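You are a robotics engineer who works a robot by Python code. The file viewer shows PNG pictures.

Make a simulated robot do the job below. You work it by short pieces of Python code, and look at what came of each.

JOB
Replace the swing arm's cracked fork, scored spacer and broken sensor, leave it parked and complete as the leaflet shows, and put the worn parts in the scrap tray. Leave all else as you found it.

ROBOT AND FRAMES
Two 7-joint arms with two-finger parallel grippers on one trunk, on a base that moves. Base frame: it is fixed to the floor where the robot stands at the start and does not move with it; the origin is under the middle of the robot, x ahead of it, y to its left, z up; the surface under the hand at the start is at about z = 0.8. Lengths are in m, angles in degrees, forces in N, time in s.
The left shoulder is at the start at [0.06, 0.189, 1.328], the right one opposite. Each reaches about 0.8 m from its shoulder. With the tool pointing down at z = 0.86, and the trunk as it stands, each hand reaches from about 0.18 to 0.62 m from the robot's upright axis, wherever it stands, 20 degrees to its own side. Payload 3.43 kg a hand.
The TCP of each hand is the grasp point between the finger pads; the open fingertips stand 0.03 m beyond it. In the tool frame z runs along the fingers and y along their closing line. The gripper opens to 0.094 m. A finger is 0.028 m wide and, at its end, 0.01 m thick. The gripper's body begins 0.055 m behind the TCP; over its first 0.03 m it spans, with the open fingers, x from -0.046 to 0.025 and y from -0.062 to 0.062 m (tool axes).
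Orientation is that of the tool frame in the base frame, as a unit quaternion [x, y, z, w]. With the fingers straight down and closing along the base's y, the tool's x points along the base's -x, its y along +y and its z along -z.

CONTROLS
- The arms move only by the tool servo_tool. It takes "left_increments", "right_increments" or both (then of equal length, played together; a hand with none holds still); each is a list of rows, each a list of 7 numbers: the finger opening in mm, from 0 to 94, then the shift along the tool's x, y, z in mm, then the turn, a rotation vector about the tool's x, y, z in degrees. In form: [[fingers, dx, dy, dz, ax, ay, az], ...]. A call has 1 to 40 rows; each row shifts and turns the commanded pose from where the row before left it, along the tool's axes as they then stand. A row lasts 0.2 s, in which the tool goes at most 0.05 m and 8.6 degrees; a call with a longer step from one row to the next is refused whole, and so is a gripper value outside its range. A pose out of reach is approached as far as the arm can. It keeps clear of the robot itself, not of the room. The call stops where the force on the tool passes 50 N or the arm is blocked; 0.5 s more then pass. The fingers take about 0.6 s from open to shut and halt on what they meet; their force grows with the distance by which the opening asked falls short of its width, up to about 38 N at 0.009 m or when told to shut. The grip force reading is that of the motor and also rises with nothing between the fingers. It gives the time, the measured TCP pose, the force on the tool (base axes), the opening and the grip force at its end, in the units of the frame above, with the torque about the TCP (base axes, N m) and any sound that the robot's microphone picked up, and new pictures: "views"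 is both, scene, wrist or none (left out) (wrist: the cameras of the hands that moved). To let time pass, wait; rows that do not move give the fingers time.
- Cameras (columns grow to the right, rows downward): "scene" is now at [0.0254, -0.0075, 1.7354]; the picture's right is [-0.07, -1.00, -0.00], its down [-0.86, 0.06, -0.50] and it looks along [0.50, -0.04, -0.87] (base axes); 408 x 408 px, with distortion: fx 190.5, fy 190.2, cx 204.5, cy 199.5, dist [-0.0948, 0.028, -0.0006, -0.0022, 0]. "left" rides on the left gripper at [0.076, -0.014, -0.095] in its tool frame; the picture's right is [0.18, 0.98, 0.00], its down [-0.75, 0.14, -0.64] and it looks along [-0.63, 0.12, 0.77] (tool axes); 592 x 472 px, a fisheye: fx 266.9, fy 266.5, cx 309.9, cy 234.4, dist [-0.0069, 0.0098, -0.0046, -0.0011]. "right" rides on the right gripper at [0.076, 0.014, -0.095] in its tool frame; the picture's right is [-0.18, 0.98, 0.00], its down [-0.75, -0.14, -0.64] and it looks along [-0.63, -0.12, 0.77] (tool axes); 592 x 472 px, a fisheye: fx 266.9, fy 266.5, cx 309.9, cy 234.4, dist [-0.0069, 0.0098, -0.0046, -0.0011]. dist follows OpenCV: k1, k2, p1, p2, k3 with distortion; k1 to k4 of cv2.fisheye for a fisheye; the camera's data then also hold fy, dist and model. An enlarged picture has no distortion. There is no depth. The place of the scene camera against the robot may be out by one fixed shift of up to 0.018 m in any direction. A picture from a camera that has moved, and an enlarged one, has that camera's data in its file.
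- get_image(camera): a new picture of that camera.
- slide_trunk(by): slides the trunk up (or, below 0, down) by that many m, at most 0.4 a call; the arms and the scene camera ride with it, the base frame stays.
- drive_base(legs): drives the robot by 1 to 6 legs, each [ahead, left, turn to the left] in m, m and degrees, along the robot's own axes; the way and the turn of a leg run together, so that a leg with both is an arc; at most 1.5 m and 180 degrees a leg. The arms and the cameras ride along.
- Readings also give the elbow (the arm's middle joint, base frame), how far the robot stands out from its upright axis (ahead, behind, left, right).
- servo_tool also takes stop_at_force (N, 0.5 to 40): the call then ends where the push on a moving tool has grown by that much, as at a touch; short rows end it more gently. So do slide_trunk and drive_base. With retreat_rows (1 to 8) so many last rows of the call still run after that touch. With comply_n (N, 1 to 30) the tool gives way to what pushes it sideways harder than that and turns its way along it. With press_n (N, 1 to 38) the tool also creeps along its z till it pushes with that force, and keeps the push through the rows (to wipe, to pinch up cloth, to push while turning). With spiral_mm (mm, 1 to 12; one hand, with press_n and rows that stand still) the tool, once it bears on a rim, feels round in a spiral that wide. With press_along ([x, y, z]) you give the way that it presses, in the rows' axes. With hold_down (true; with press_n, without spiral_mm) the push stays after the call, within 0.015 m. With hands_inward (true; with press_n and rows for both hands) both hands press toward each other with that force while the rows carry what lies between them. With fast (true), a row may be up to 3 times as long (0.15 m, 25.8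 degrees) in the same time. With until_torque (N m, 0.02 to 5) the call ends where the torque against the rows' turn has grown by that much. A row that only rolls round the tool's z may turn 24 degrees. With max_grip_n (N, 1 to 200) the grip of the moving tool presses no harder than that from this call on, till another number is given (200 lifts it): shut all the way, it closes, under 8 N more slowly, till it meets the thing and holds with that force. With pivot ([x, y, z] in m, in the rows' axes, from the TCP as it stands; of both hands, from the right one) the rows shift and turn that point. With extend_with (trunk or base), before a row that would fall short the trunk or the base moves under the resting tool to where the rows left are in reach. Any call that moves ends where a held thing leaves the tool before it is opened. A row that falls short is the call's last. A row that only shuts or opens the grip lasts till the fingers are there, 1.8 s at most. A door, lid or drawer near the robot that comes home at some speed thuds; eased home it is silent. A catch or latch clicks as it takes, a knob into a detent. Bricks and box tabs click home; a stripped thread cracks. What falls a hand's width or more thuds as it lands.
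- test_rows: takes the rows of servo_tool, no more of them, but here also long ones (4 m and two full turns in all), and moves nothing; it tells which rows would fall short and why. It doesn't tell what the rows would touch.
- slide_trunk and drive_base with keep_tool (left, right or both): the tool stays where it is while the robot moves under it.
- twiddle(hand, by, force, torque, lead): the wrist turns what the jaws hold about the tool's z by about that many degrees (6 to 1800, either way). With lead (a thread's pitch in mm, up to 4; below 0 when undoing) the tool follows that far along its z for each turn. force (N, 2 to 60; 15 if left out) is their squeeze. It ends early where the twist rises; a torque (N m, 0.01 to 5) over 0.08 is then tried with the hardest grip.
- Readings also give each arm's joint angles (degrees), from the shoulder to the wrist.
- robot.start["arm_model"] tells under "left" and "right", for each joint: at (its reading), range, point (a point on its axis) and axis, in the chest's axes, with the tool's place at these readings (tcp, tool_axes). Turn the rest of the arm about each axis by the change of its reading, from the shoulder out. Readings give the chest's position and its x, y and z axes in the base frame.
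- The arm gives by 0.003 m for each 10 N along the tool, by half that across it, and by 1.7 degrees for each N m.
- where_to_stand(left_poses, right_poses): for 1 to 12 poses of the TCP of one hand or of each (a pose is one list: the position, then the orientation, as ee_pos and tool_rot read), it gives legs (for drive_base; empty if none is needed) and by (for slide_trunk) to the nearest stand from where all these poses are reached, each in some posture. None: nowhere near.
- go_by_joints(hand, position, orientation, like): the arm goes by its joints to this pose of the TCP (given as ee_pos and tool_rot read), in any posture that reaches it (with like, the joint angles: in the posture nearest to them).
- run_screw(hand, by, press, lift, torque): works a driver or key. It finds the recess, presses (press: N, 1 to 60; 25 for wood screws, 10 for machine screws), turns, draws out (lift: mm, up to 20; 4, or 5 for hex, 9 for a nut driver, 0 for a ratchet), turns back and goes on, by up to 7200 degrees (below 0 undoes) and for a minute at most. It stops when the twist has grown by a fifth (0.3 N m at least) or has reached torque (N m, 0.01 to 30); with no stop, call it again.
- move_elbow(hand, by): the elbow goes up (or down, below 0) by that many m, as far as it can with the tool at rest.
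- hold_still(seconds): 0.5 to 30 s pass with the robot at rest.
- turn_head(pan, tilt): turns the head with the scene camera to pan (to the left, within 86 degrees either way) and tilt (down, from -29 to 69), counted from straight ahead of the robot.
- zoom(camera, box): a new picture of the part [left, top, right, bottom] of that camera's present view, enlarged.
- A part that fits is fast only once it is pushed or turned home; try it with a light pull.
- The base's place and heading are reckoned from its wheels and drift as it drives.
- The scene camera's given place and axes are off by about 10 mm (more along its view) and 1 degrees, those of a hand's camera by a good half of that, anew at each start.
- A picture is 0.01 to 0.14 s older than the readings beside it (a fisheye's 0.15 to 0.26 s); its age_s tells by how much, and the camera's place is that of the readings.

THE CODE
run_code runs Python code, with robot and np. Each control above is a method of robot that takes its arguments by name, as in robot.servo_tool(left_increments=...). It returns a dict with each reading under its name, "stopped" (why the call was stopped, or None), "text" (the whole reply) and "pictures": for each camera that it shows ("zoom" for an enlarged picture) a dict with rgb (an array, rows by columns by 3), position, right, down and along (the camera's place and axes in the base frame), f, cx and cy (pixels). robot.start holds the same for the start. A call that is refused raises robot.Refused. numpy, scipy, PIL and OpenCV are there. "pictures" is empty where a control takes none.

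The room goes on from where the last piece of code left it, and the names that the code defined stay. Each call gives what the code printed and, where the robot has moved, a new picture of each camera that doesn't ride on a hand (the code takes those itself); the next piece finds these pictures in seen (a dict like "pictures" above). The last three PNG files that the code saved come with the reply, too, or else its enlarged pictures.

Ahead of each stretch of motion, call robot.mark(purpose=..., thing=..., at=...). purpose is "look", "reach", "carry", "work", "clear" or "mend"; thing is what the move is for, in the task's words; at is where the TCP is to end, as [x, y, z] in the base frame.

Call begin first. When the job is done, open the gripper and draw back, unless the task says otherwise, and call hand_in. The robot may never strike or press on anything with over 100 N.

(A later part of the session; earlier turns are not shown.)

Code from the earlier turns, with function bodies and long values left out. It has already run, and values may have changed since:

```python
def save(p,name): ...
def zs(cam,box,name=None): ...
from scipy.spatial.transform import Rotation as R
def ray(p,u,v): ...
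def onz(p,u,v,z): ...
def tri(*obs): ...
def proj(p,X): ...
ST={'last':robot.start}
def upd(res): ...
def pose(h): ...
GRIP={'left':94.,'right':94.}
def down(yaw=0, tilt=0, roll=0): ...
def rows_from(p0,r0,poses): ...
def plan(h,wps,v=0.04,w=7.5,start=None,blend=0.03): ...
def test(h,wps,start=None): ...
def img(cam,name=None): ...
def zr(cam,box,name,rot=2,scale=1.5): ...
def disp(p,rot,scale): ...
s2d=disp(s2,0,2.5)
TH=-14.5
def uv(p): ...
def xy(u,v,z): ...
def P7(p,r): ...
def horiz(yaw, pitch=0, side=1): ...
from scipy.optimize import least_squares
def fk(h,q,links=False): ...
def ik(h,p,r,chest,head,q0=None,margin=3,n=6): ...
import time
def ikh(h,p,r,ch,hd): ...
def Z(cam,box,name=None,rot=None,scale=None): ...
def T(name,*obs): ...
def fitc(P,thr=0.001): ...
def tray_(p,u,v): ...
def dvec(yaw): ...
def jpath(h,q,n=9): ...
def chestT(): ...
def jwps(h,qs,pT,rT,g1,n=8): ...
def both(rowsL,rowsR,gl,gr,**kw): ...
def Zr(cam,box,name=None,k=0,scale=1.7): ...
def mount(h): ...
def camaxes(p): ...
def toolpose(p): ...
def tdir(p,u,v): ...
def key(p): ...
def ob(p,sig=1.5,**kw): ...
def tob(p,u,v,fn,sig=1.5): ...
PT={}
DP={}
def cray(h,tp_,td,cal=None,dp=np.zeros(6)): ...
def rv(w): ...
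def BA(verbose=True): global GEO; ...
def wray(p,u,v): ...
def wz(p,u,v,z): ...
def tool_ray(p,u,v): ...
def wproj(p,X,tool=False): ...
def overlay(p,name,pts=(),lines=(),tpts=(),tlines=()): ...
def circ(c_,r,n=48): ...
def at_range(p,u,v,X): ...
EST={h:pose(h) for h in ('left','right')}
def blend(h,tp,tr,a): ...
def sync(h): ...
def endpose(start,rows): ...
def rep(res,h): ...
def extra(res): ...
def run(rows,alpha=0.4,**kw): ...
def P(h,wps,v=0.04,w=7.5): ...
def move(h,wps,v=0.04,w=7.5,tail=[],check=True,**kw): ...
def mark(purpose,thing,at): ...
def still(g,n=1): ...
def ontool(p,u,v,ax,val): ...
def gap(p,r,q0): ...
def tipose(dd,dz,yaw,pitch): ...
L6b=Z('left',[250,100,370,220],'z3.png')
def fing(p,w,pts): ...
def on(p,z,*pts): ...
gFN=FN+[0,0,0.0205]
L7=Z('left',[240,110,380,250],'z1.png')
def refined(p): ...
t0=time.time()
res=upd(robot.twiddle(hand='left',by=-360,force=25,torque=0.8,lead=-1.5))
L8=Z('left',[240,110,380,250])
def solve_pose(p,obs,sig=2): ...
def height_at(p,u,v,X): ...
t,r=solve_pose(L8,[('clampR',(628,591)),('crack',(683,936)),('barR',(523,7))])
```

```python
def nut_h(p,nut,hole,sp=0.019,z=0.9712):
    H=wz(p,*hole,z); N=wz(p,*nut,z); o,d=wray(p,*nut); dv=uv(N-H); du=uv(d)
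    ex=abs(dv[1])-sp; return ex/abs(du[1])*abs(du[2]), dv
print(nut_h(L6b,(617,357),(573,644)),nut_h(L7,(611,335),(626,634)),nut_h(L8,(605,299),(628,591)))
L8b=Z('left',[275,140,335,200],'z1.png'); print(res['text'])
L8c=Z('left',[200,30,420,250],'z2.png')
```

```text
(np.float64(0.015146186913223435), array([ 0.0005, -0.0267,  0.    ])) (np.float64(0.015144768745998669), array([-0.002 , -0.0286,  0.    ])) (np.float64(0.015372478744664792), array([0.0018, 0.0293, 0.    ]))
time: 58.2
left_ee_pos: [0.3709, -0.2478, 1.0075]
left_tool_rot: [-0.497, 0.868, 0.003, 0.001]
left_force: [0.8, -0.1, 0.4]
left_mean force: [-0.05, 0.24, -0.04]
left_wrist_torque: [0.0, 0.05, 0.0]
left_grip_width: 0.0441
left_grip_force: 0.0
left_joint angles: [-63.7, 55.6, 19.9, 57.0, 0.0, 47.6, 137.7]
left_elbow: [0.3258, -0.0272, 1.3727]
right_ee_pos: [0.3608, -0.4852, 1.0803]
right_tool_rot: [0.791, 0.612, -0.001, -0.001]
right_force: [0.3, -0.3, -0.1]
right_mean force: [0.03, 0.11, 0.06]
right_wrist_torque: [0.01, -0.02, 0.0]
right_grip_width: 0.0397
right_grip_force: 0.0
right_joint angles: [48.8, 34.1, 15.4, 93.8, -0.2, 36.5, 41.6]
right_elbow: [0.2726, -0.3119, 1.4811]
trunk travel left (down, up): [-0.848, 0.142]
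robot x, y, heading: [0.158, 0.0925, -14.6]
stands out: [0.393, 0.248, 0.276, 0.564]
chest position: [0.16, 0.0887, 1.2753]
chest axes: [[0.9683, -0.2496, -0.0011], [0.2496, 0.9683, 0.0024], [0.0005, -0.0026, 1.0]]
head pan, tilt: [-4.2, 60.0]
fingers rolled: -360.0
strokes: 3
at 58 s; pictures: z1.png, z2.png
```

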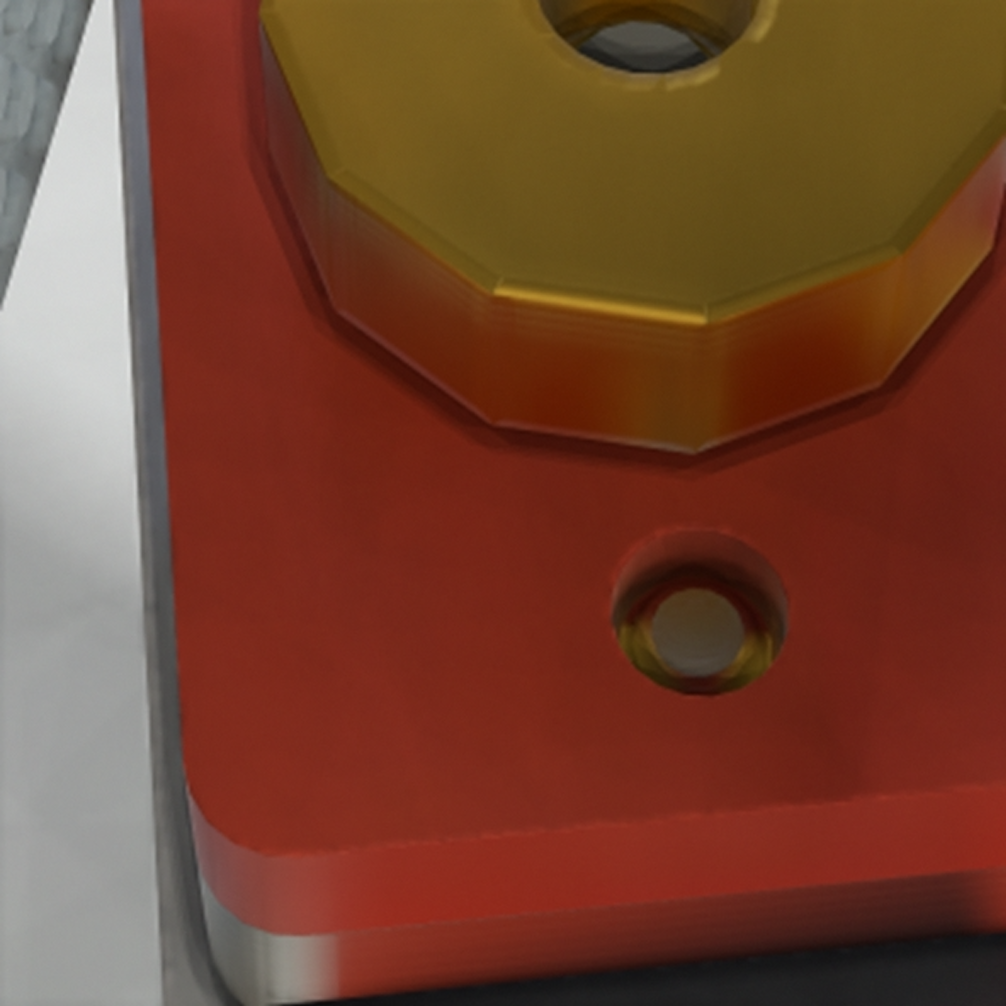

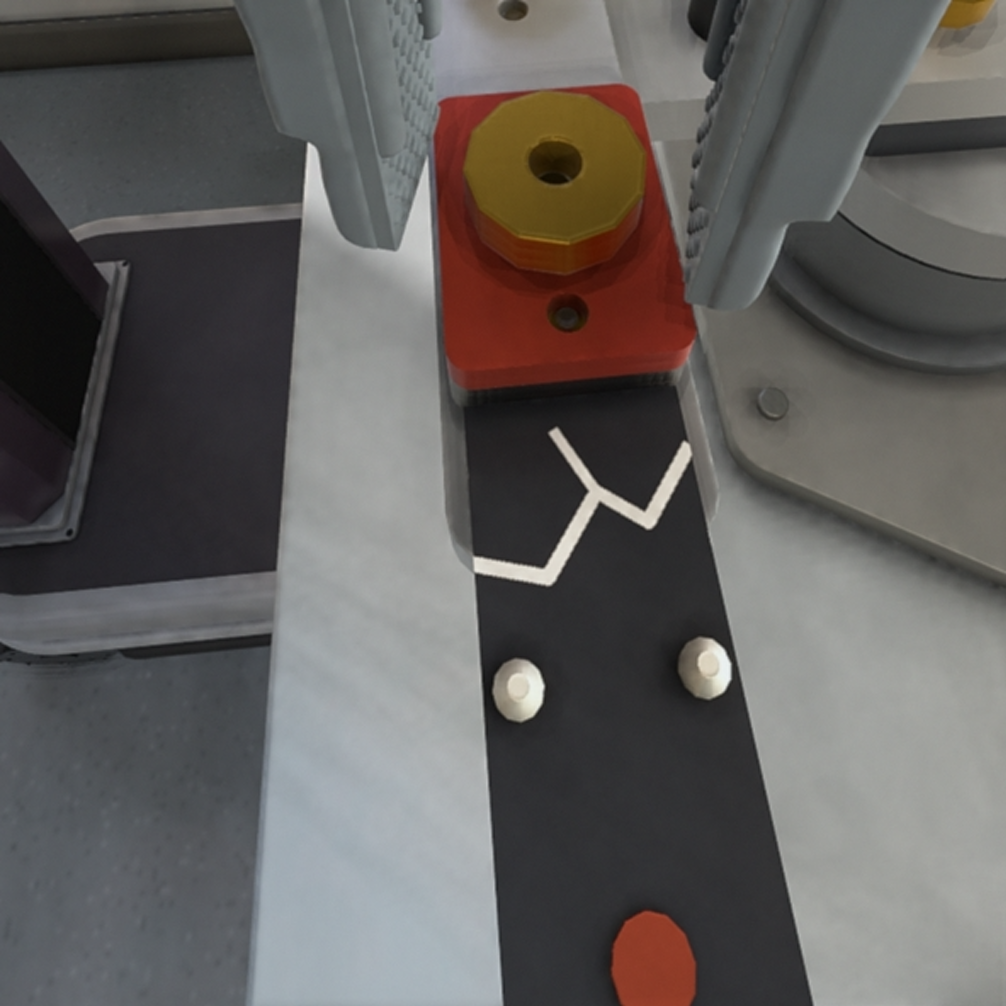

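```python
t,r=refined(L8); d=r.inv().apply(PT['forknut']+[0,0,0.0185]-t)*1000; print(d)
res=run({'left':[[36,d[0],d[1],d[2],0,0,0]]+still(0,1)})
L9=Z('left',[240,110,380,250],'z1.png')
res=run({'left':[[0,0,0,0,0,0,-4]]*2+[[0,0,0,0,0,0,-6]]},until_torque=0.9)
L10=Z('left',[240,110,380,250],'z2.png')
```

```text
[-3.5674  0.346   4.0772]
left uv [ 0.4209 -0.1449  1.006 ] eul [73.8 -0.1  0.1] F [-1.8, -2.8, 3.2] T [-0.05, 0.01, -0.16] w 0.0276 gf 38.1 q [-63, 56, 20, 57, 0, 47, 137] stop: None t 58.9
   off target mm [-0.9 -1.4  2.6] deg [-0.24 -0.08 -0.26]
left uv [ 0.4221 -0.1456  1.0056] eul [87.1  0.3  0. ] F [-2.2, -3.7, 1.7] T [-0.13, 0.05, -0.34] w 0.0276 gf 38.2 q [-63, 55, 21, 58, 0, 46, 150] stop: None t 59.9
   off target mm [ 1.2 -0.6 -0.4] deg [-0.33 -0.02 -0.74]
at 60 s; pictures: scene, z1.png, z2.png
```

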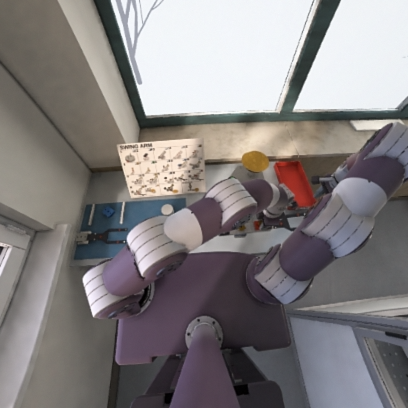

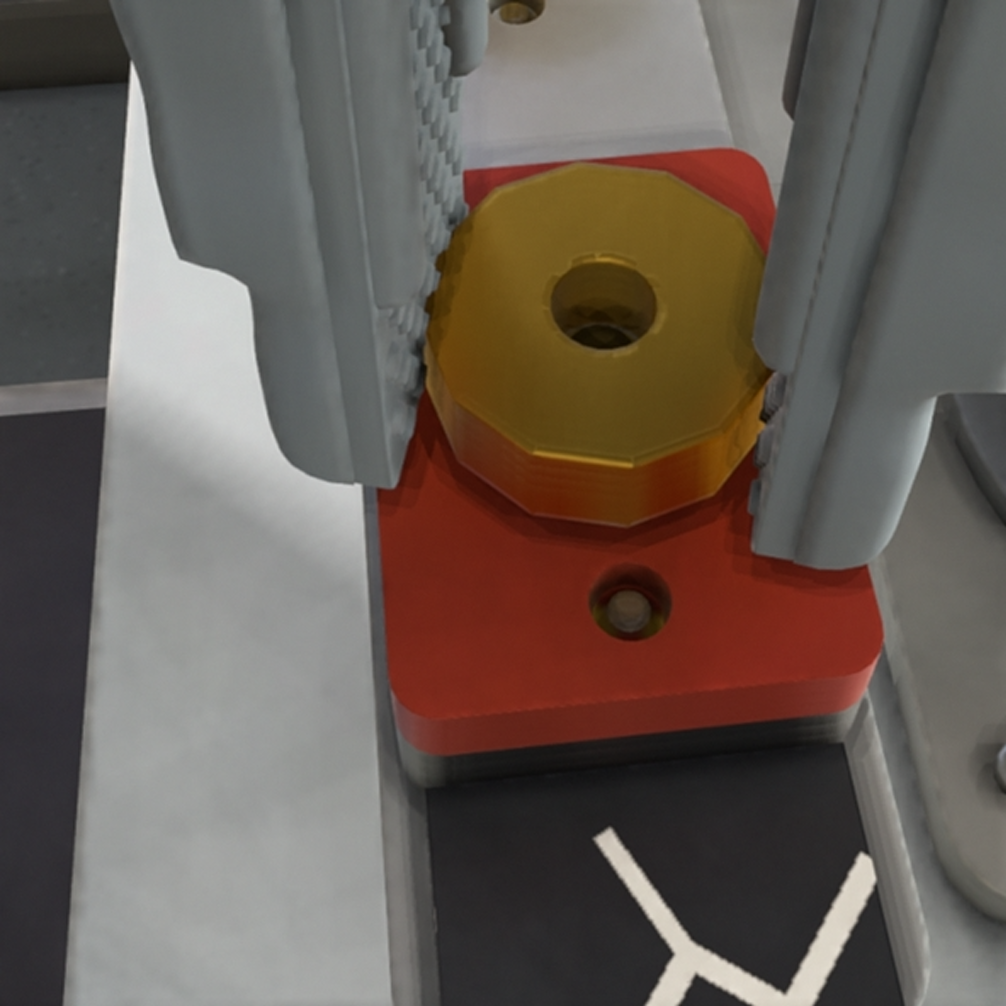

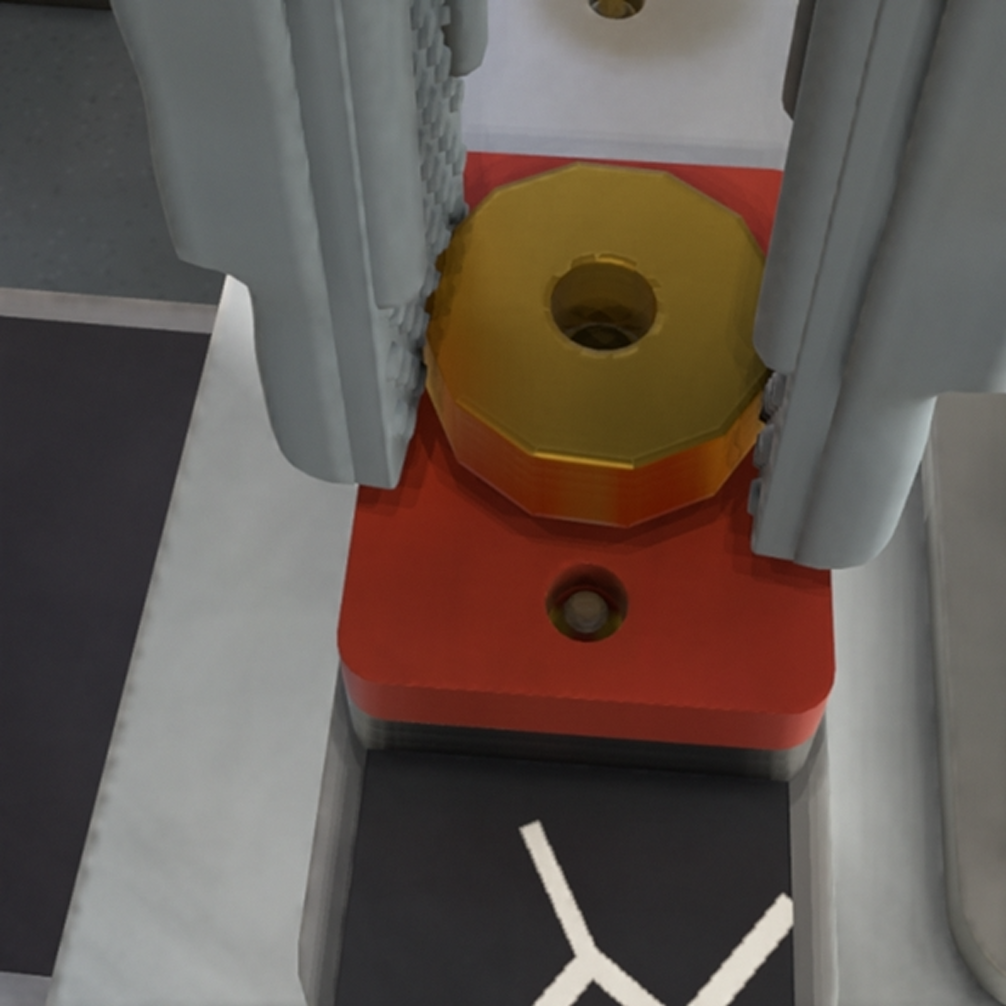

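```python
res=run({'left':[[0,0,0,-0.03,0,0,-6]]*3},until_torque=0.9)
L11=Z('left',[200,30,420,250],'z1.png')
```

```text
left uv [ 0.4225 -0.1438  1.005 ] eul [106.3   0.2  -0.2] F [0.8, -2.5, 0.8] T [0.0, 0.01, -0.03] w 0.0271 gf 38.6 q [-63, 55, 21, 58, 0, 46, 170] stop: None t 60.8
   off target mm [ 1.1  1.4 -0.9] deg [-0.06 -0.27  0.75]
at 61 s; pictures: scene, z1.png
```

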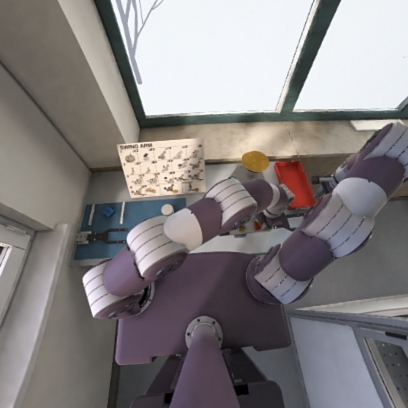

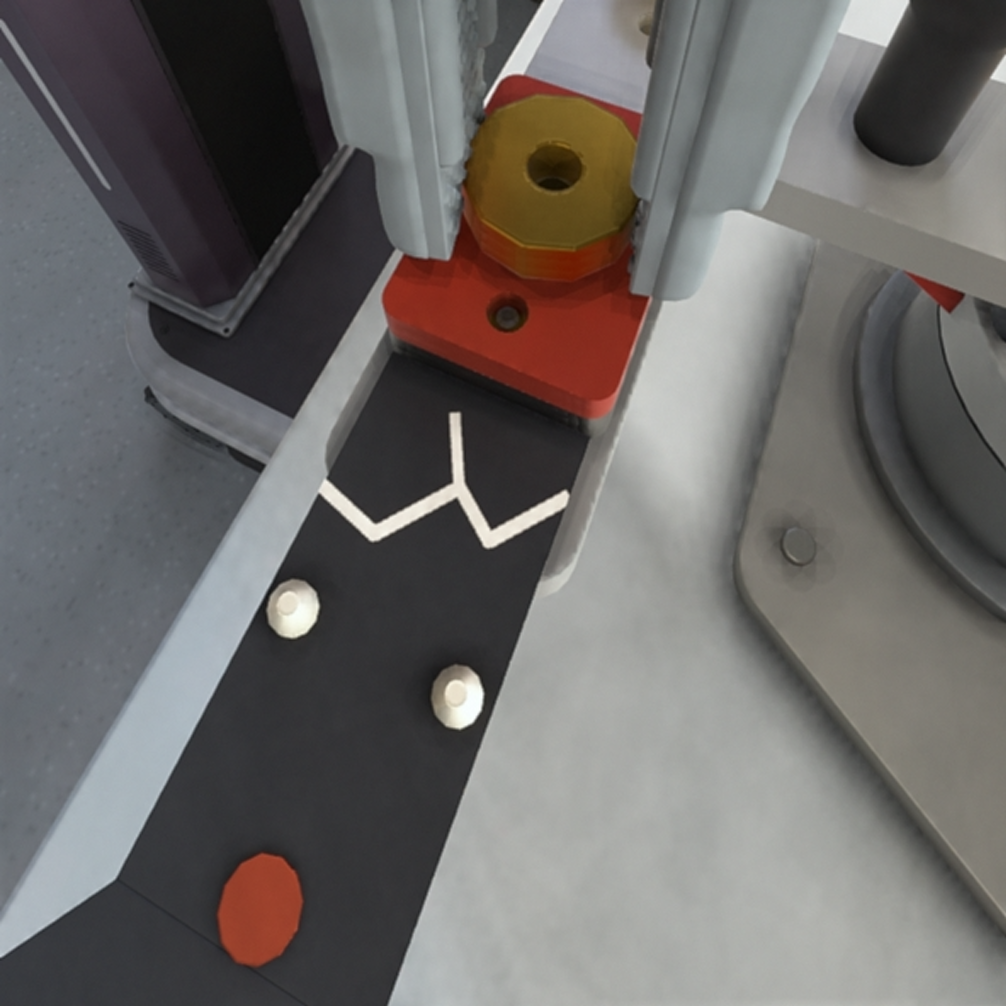

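```python
def rollrows(g,ang,dz=0,step=22.):
    n=int(np.ceil(abs(ang)/step)); w=np.ones(n+1); w[0]=w[-1]=0.5; w/=w.sum()
    return [[g,0,0,float(dz*x),0,0,float(ang*x)] for x in w]
def stroke(h,back,ang,dz,pre=0,**kw):
    rows=still(37,1)+rollrows(37,back)+still(0,1)
    if pre: rows+=[[0,0,0,pre,0,0,0]]
    try: return run({h:rows+rollrows(0,ang,dz)},**kw)
    except robot.Refused as e:
        print('refused',e); return run({h:rows+[[0,0,0,dz,0,0,0]]+rollrows(0,ang,0)},**kw)
res=stroke('left',330,-330,-1.4)
L12=Z('left',[200,30,420,250],'z1.png')
```

```text
left uv [ 0.4222 -0.142   1.005 ] eul [106.3  -0.1  -0.1] F [-0.8, -0.5, 0.3] T [-0.03, -0.03, -0.05] w 0.0283 gf 37.6 q [-63, 55, 21, 58, 0, 46, 170] stop: None t 69.0
   off target mm [ 0.4  2.6 -2. ] deg [ 0.18 -0.02  0.45]
at 69 s; pictures: scene, z1.png
```

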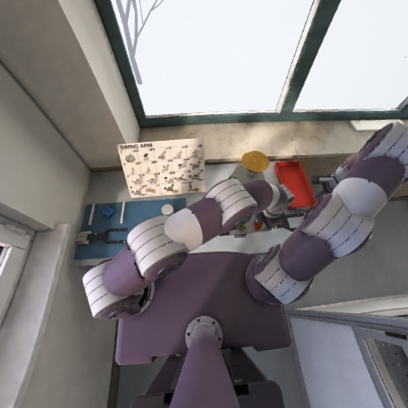

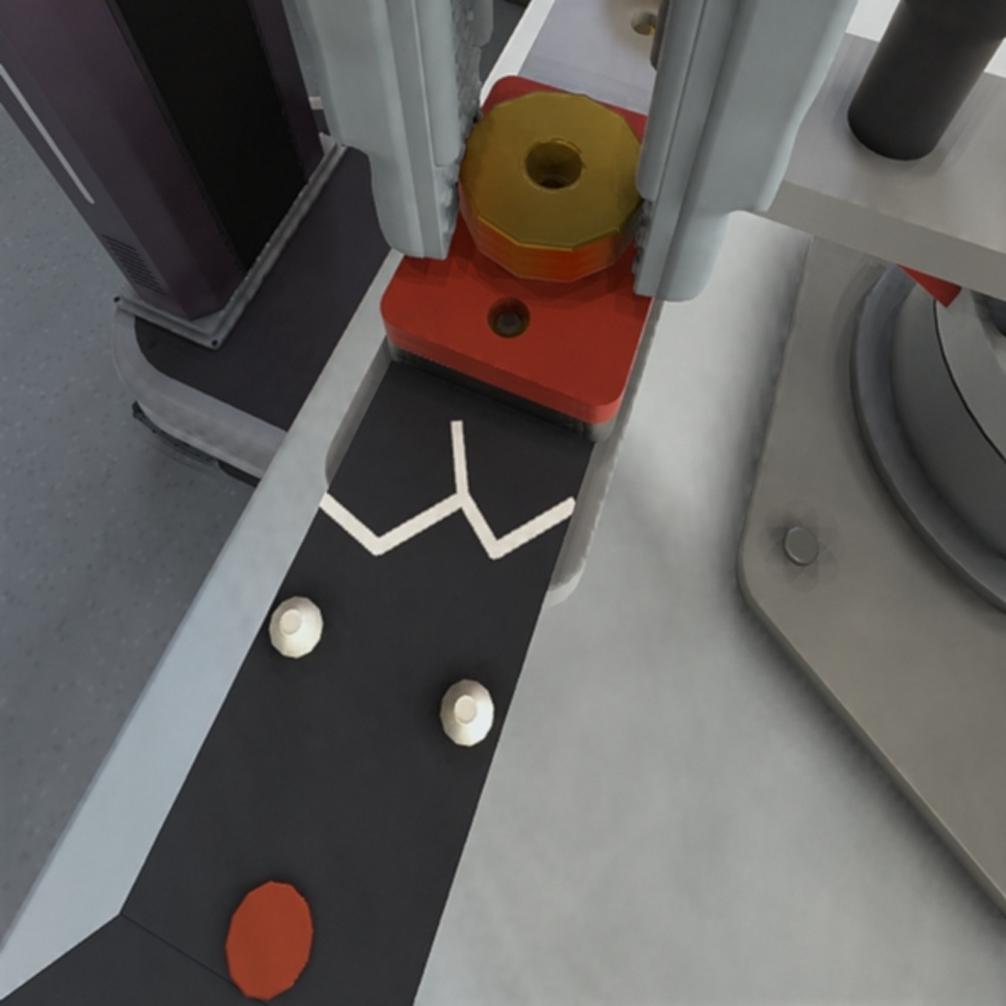

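```python
print(nut_h(L11,(555,166),(507,313)),nut_h(L12,(553,164),(509,317)))
for p,o in ((L8c,dict(clampR=(567,313),crack=(595,491),pinN=(518,686),pinF=(708,664),padR=(653,967),bolt1=(772,402))),(L11,dict(clampR=(507,313),crack=(459,489),pinN=(288,602),pinF=(455,692),padR=(259,908),bolt1=(798,546))),(L12,dict(clampR=(509,317),crack=(462,497),pinN=(290,620),pinF=(465,708),padR=(269,939),bolt1=(800,546)))):
    DP.pop(key(p),None)
    print(uv(toolpose(p)[0]),{n:(uv(wz(p,*o[n],PT[n][2])-PT[n])[:2]*1000).round(1).tolist() for n in o})
print(ST['last']['robot x, y, heading'],ST['last']['chest position'],ST['last']['chest axes'])
S9=Z('scene',[205,145,325,265],'z1.png')
R10=Z('right',[190,0,380,160],'z2.png')
```

```text
(np.float64(0.015471320128521204), array([-0.005 ,  0.0285,  0.    ])) (np.float64(0.01617277569542836), array([-0.0061,  0.0291,  0.    ]))
[ 0.4209 -0.1471  1.008 ] {'clampR': [1.4, -1.2], 'crack': [1.7, -0.3], 'pinN': [2.2, -1.2], 'pinF': [2.0, -1.2], 'padR': [2.4, -1.1], 'bolt1': [-0.4, -0.5]}
[ 0.4224 -0.1441  1.0054] {'clampR': [3.8, -0.9], 'crack': [5.4, -0.1], 'pinN': [7.0, -1.3], 'pinF': [6.7, 0.2], 'padR': [8.9, -0.5], 'bolt1': [-0.9, 2.8]}
[ 0.4223 -0.1425  1.0047] {'clampR': [4.4, 0.2], 'crack': [6.4, 0.9], 'pinN': [8.8, -1.0], 'pinF': [8.7, 1.3], 'padR': [11.9, 0.1], 'bolt1': [-1.0, 5.8]}
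[0.158, 0.0925, -14.6] [0.1593, 0.0882, 1.2745] [[0.9683, -0.2496, -0.0009], [0.2496, 0.9683, 0.0024], [0.0003, -0.0025, 1.0]]
at 69 s; pictures: z1.png, z2.png
```

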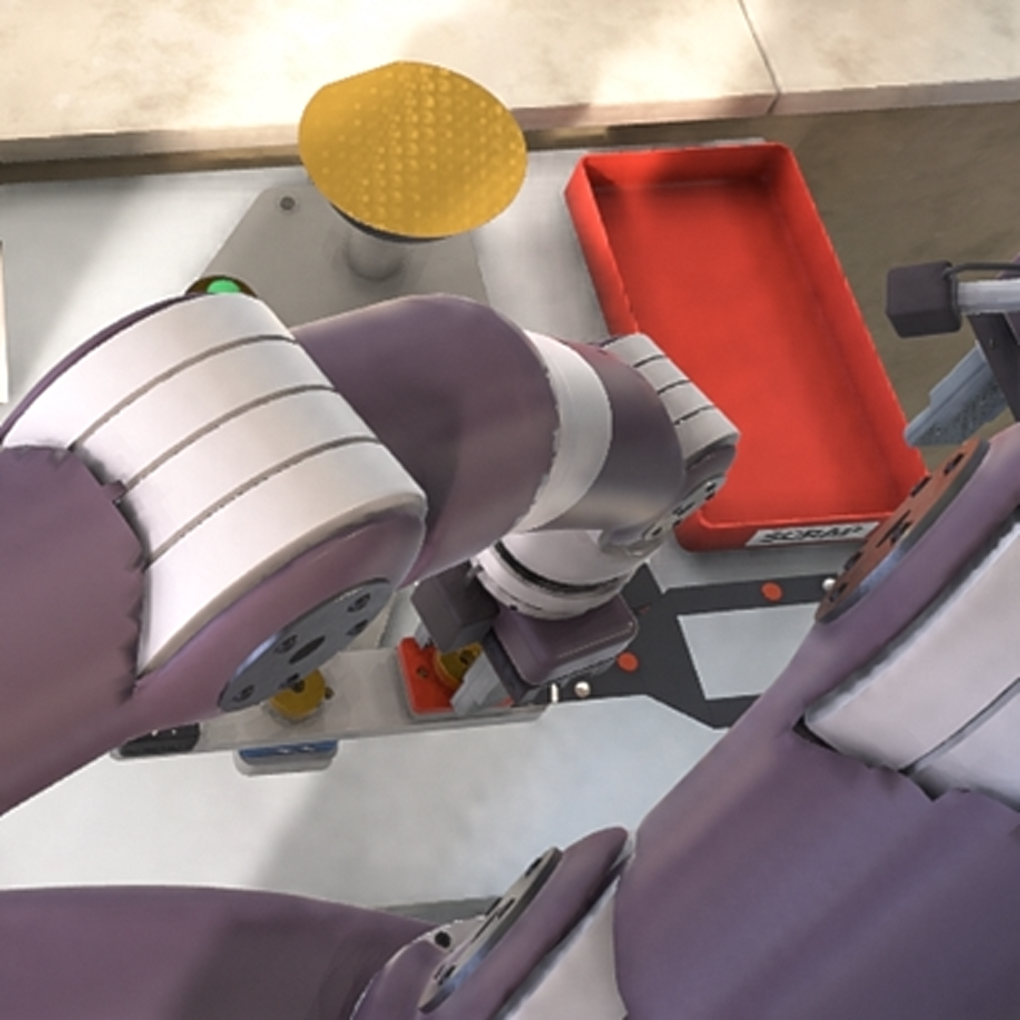

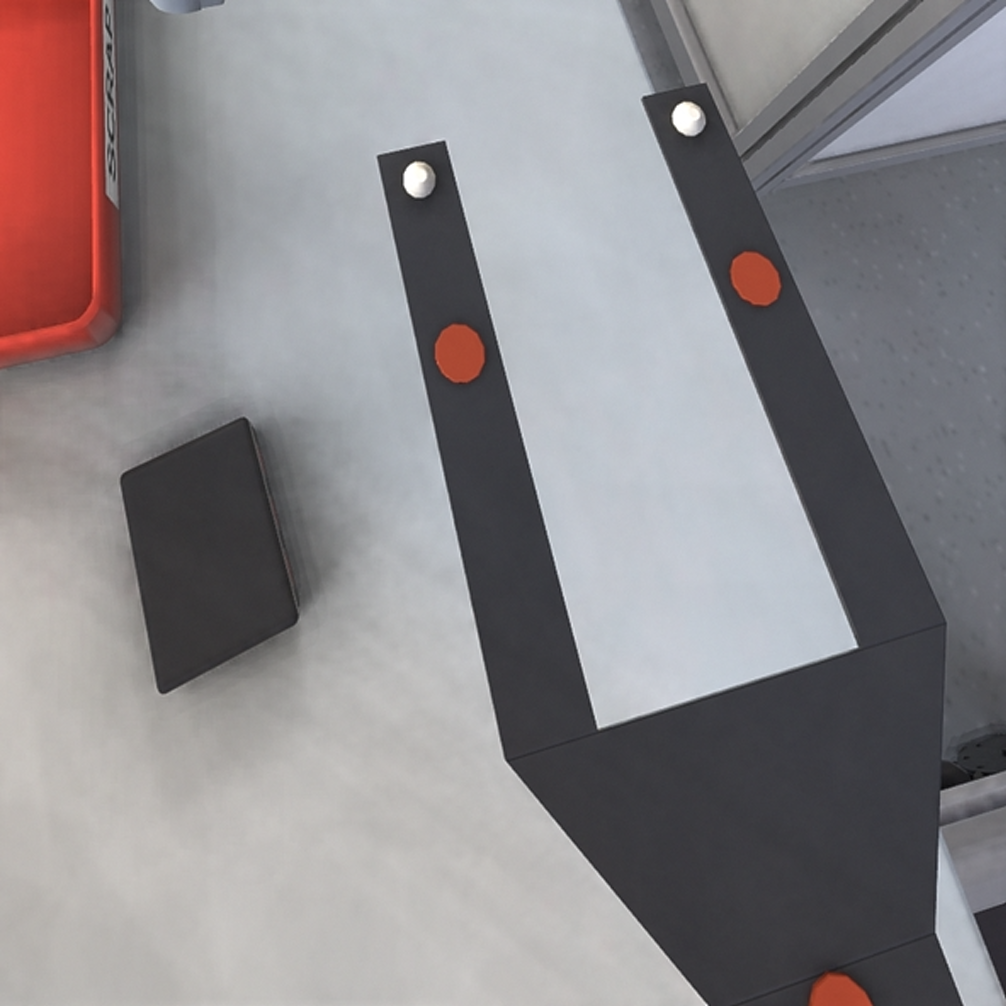

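```python
def stroke(h,back,ang,dz,pre=0,**kw):
    rows=still(37,1)+rollrows(37,back)+still(0,1)
    if pre: rows+=[[0,0,0,pre,0,0,0]]
    return run({h:rows+rollrows(0,ang,dz)+still(0,3)},**kw)
res=stroke('left',330,-330,-1.2,pre=-1.0); print(res.get('left_mean force'))
L13=Z('left',[200,30,420,250],'z1.png')
```

```text
left uv [ 0.4231 -0.1417  1.0079] eul [106.1  -0.3  -0. ] F [-0.6, 0.3, -0.3] T [-0.01, -0.02, 0.03] w 0.0289 gf 38.3 q [-63, 55, 20, 58, 0, 47, 169] stop: None t 77.5
   off target mm [0.8 0.3 0.7] deg [ 0.21  0.14 -0.16]
[-0.4, 0.66, 0.0]
at 78 s; pictures: scene, z1.png
```

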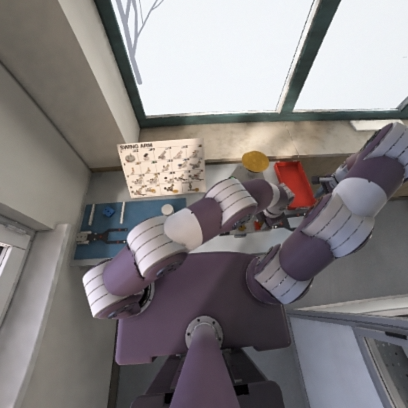

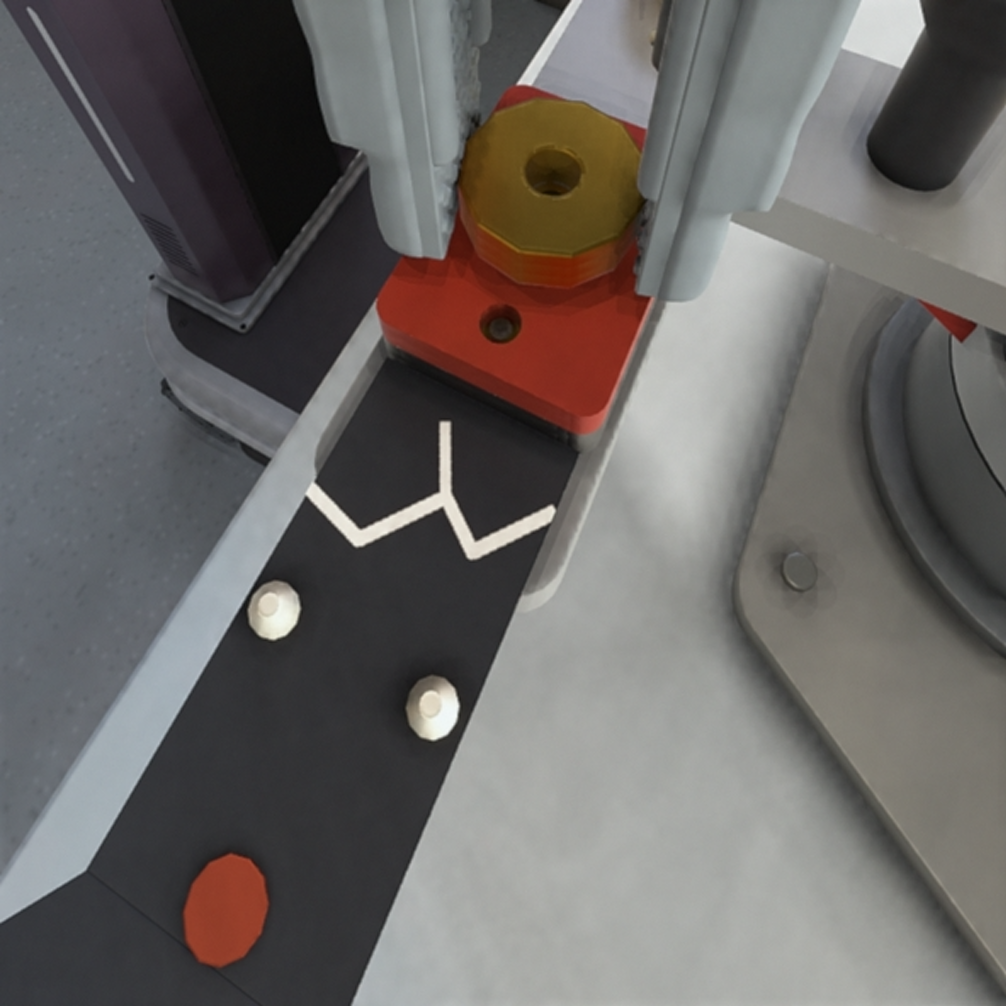

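```python
print(nut_h(L13,(552,171),(501,323)))
res=run({'left':[[0,0,0,-1.5,0,0,0]]*3+still(0,3)},stop_at_force=5); print(res.get('left_mean force'))
L14=Z('left',[200,30,420,250],'z1.png')
```

```text
(np.float64(0.01746101276593903), array([-0.005 ,  0.0298,  0.    ]))
left uv [ 0.4232 -0.1418  1.0079] eul [106.1  -0.5   0.2] F [-0.3, 0.6, 0.0] T [-0.03, -0.01, 0.05] w 0.0289 gf 38.4 q [-63, 55, 20, 58, 0, 47, 169] stop: stopped in row 4 (left hand): the force on the tool changed by as much as was asked; the commanded pose now lies on the row's line, as far along as the tool got t 78.8
   off target mm [ 0.6  0.1 -4.1] deg [ 0.24  0.28 -0.1 ]
   > stopped in row 4 (left hand): the force on the tool changed by as much as was asked; the commanded pose now lies on the row's line, as far along as the tool got
None
at 79 s; pictures: scene, z1.png
```

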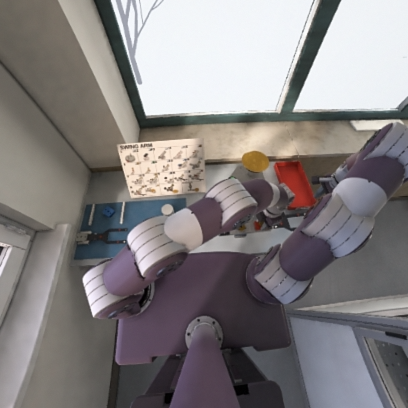

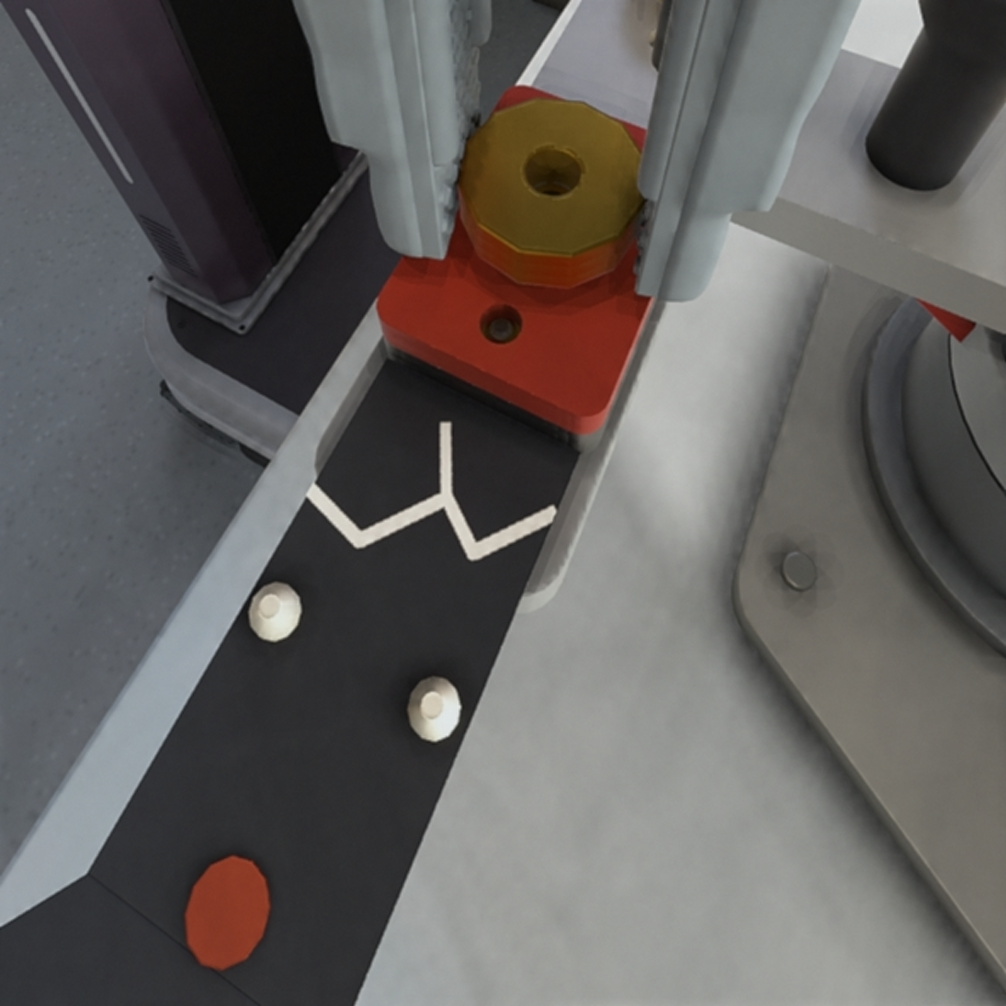

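```python
def pulltest(h,mm=4.5):
    z0=pose(h)[0][2]
    res=run({h:[[0,0,0,-mm/3,0,0,0]]*3+still(0,2)},stop_at_force=5)
    return not res['stopped'],res
NST=2
for i in range(3):
    res=stroke('left',330,-330,-1.15); NST+=1
    free,res=pulltest('left'); print('strokes',NST,'free',free)
    if free: break
L14=Z('left',[200,30,420,250],'z1.png')
```

```text
left uv [ 0.4213 -0.1428  1.0095] eul [106.1  -0.    0.2] F [-1.5, -1.7, 0.3] T [-0.08, 0.04, -0.03] w 0.027 gf 37.8 q [-63, 54, 21, 58, 0, 46, 169] stop: None t 87.2
   off target mm [-1.9 -1.   0.5] deg [-0.47 -0.13  0.  ]
left uv [ 0.4213 -0.1428  1.0095] eul [106.1  -0.2   0.2] F [-0.7, 1.1, -1.0] T [-0.02, 0.0, 0.05] w 0.027 gf 38.2 q [-63, 55, 20, 58, 0, 47, 169] stop: stopped in row 4 (left hand): the force on the tool changed by as much as was asked; the commanded pose now lies on the row's line, as far along as the tool got t 88.5
   off target mm [-1.2 -0.6 -4.2] deg [-0.13 -0.03  0.  ]
   > stopped in row 4 (left hand): the force on the tool changed by as much as was asked; the commanded pose now lies on the row's line, as far along as the tool got
strokes 3 free False
left uv [ 0.4223 -0.1427  1.0105] eul [106.1  -0.2  -0.2] F [0.2, 1.8, -3.1] T [-0.02, -0.04, 0.01] w 0.0284 gf 37.7 q [-63, 54, 20, 58, 0, 47, 170] stop: None t 96.8
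   off target mm [ 1.   0.1 -0.1] deg [ 0.09 -0.31 -0.  ]
left uv [ 0.4224 -0.1429  1.0105] eul [106.1  -0.3  -0.2] F [0.1, 0.5, -0.4] T [-0.02, -0.02, 0.03] w 0.0284 gf 37.7 q [-63, 55, 20, 58, 0, 47, 170] stop: stopped in row 3 (left hand): the force on the tool changed by as much as was asked; the commanded pose now lies on the row's line, as far along as the tool got t 97.9
   off target mm [ 0.7 -0.1 -4.6] deg [ 0.21 -0.14 -0.  ]
   > stopped in row 3 (left hand): the force on the tool changed by as much as was asked; the commanded pose now lies on the row's line, as far along as the tool got
strokes 4 free False
left uv [ 0.4216 -0.1414  1.0115] eul [106.1  -0.2   0.3] F [0.8, -0.5, -0.8] T [0.02, -0.04, 0.0] w 0.0287 gf 37.6 q [-63, 54, 20, 59, 0, 47, 169] stop: None t 106.3
   off target mm [-0.8  1.5 -0.1] deg [-0.28  0.43  0.  ]
left uv [ 0.4218 -0.1432  1.0148] eul [106.   -0.2   0.3] F [0.2, 0.1, -0.6] T [0.0, 0.0, 0.0] w 0.0287 gf 38.0 q [-63, 54, 20, 58, 0, 48, 169] stop: None t 107.5
   off target mm [-0.3 -0.8 -1.3] deg [-0.17  0.26 -0.16]
strokes 5 free True
at 108 s; pictures: scene, z1.png
```

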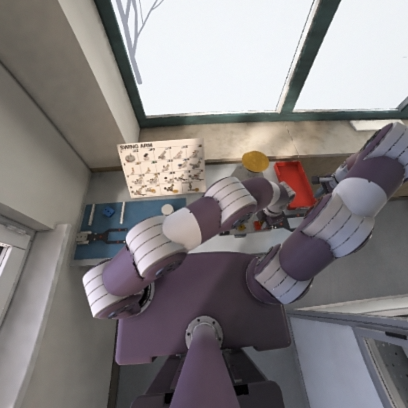

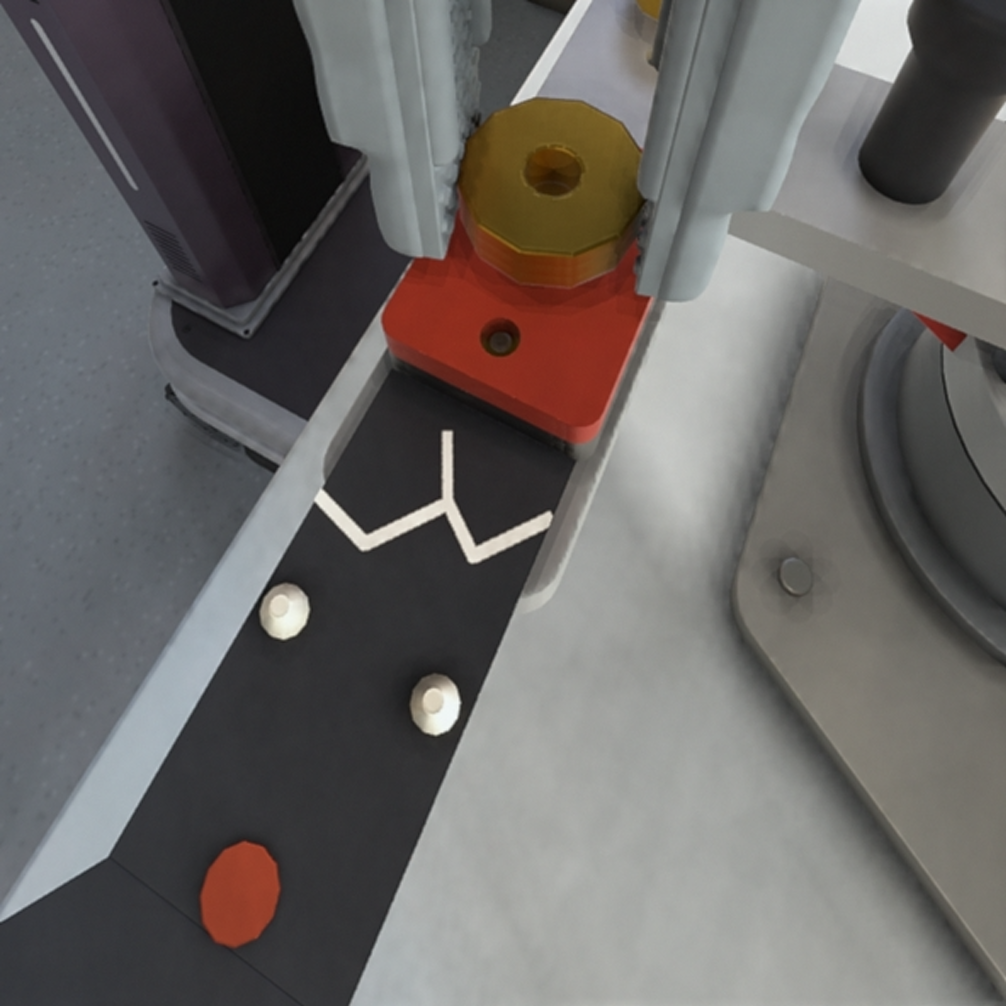

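```python
S10=Z('scene',[70,185,200,285],'z1.png')
def won(p,z,*pts): return np.array([uv(wz(p,u,v,z)) for u,v in pts])
print(S10['rgb'].shape)
```

```text
(1020, 1020, 3)
at 108 s; pictures: z1.png
```

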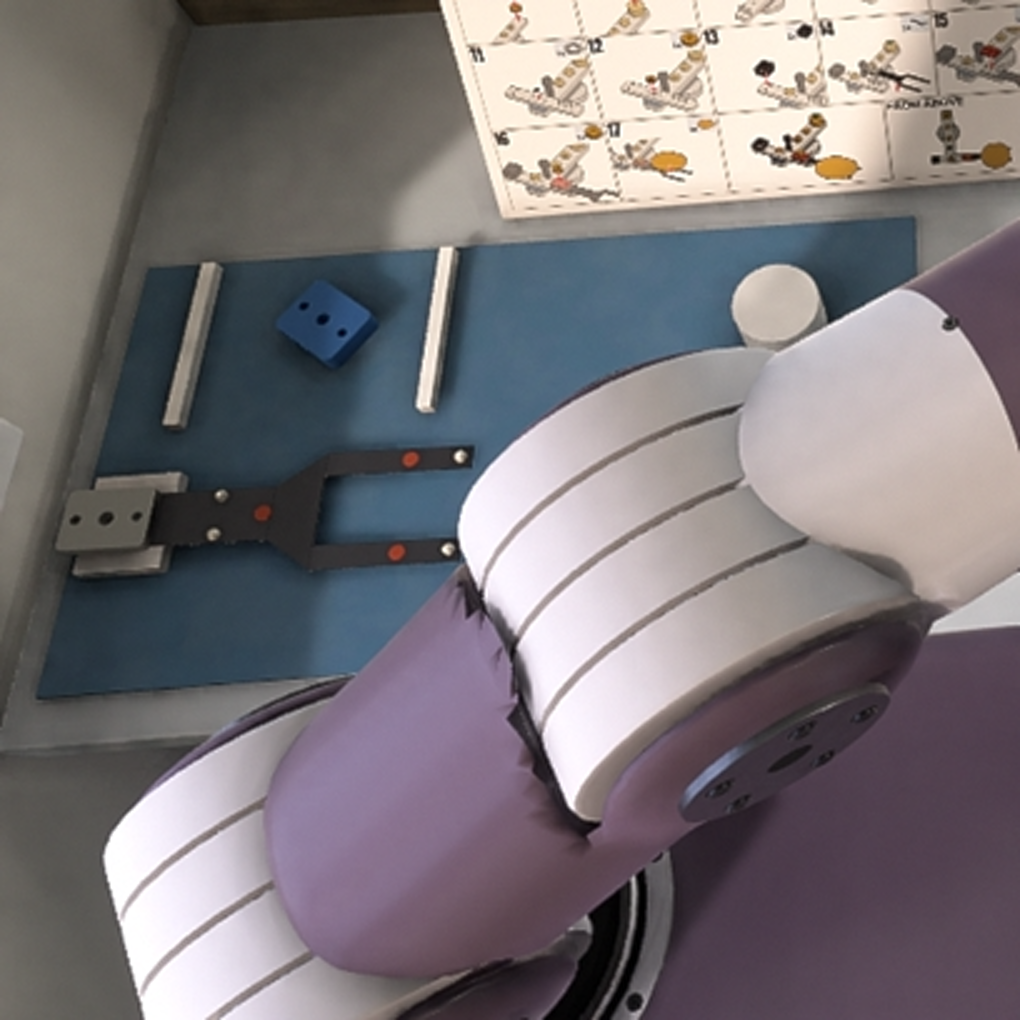

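```python
print('mat corners',won(S10,0.802,(915,217),(149,268),(38,697)))
print('rails',won(S10,0.81,(450,250),(426,407),(211,266),(174,424)))
print('spacer',won(S10,0.816,(322,319),(303,306),(342,333)))
print('fork',won(S10,0.83,(106,518),(75,520),(136,517)),won(S10,0.82,(460,456),(448,549)))
print('white',won(S10,0.845,(776,303)))
print('wall',won(S10,0.8,(0,750),(185,22)))
print('front bar (old odometry)',uv(onz(s2d,232,712,0.808)),uv(onz(s2d,494,752,0.808)),'white',uv(onz(s2d,779,452,0.8)),'tips',uv(onz(s2d,322,505,0.815)),uv(onz(s2d,277,616,0.815)))
```

```text
mat corners [[0.6758 0.1807 0.802 ]
 [0.6768 0.7387 0.802 ]
 [0.3734 0.7387 0.802 ]]
rails [[0.6701 0.5187 0.81  ]
 [0.5475 0.5197 0.81  ]
 [0.6704 0.6892 0.81  ]
 [0.5484 0.689  0.81  ]]
spacer [[0.6178 0.5989 0.816 ]
 [0.6292 0.614  0.816 ]
 [0.6057 0.5831 0.816 ]]
fork [[0.4774 0.706  0.83  ]
 [0.4776 0.7255 0.83  ]
 [0.4765 0.6869 0.83  ]] [[0.5058 0.4881 0.82  ]
 [0.4425 0.4881 0.82  ]]
white [[0.5906 0.2754 0.845 ]]
wall [[0.3434 0.7549 0.8   ]
 [0.9044 0.7624 0.8   ]]
front bar (old odometry) [0.3998 0.4911 0.808 ] [0.402  0.3654 0.808 ] white [0.5882 0.2814 0.8   ] tips [0.5102 0.4865 0.815 ] [0.4483 0.4855 0.815 ]
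at 108 s; pictures: none, as the robot has not moved
```

```python
SP_FN=xy(0.405,0.30,0.8372)
mark('carry','fork nut',SP_FN)
p0,r0=EST['left']
res=move('left',[(p0+[0,0,0.02],r0,0,0.012),(xy(0.415,-0.09,1.06),down(TH+100),0,0.03),(xy(0.405,0.15,1.045),down(TH+90),0),(xy(0.405,0.28,0.93),down(TH+90),0),(SP_FN+[0,0,0.012],down(TH+90),0,0.03)],v=0.045)
res=move('left',[(SP_FN-[0,0,0.006],down(TH+90),0)],v=0.003,stop_at_force=3)
L15=Z('left',[200,30,420,250],'z1.png')
```

```text
left uv [0.4052 0.3012 0.8485] eul [90.2  0.1  0.1] F [0.0, -0.3, 0.1] T [-0.02, 0.0, 0.0] w 0.0287 gf 38.0 q [-4, 20, 91, 71, -2, -2, 96] stop: None t 111.9
   off target mm [ 0.2  1.2 -0.7] deg [-0.09  0.07  0.21]
left uv [0.4052 0.2987 0.8374] eul [90.2  0.1  0.1] F [0.0, 1.0, -0.5] T [-0.05, -0.02, 0.0] w 0.0287 gf 37.8 q [-5, 29, 85, 73, -1, -6, 95] stop: stopped in row 6 (left hand): the force on the tool changed by as much as was asked; the commanded pose now lies on the row's line, as far along as the tool got t 113.6
   off target mm [ 0.2 -1.3  6.2] deg [-0.09  0.07  0.21]
   > stopped in row 6 (left hand): the force on the tool changed by as much as was asked; the commanded pose now lies on the row's line, as far along as the tool got
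at 114 s; pictures: scene, z1.png
```

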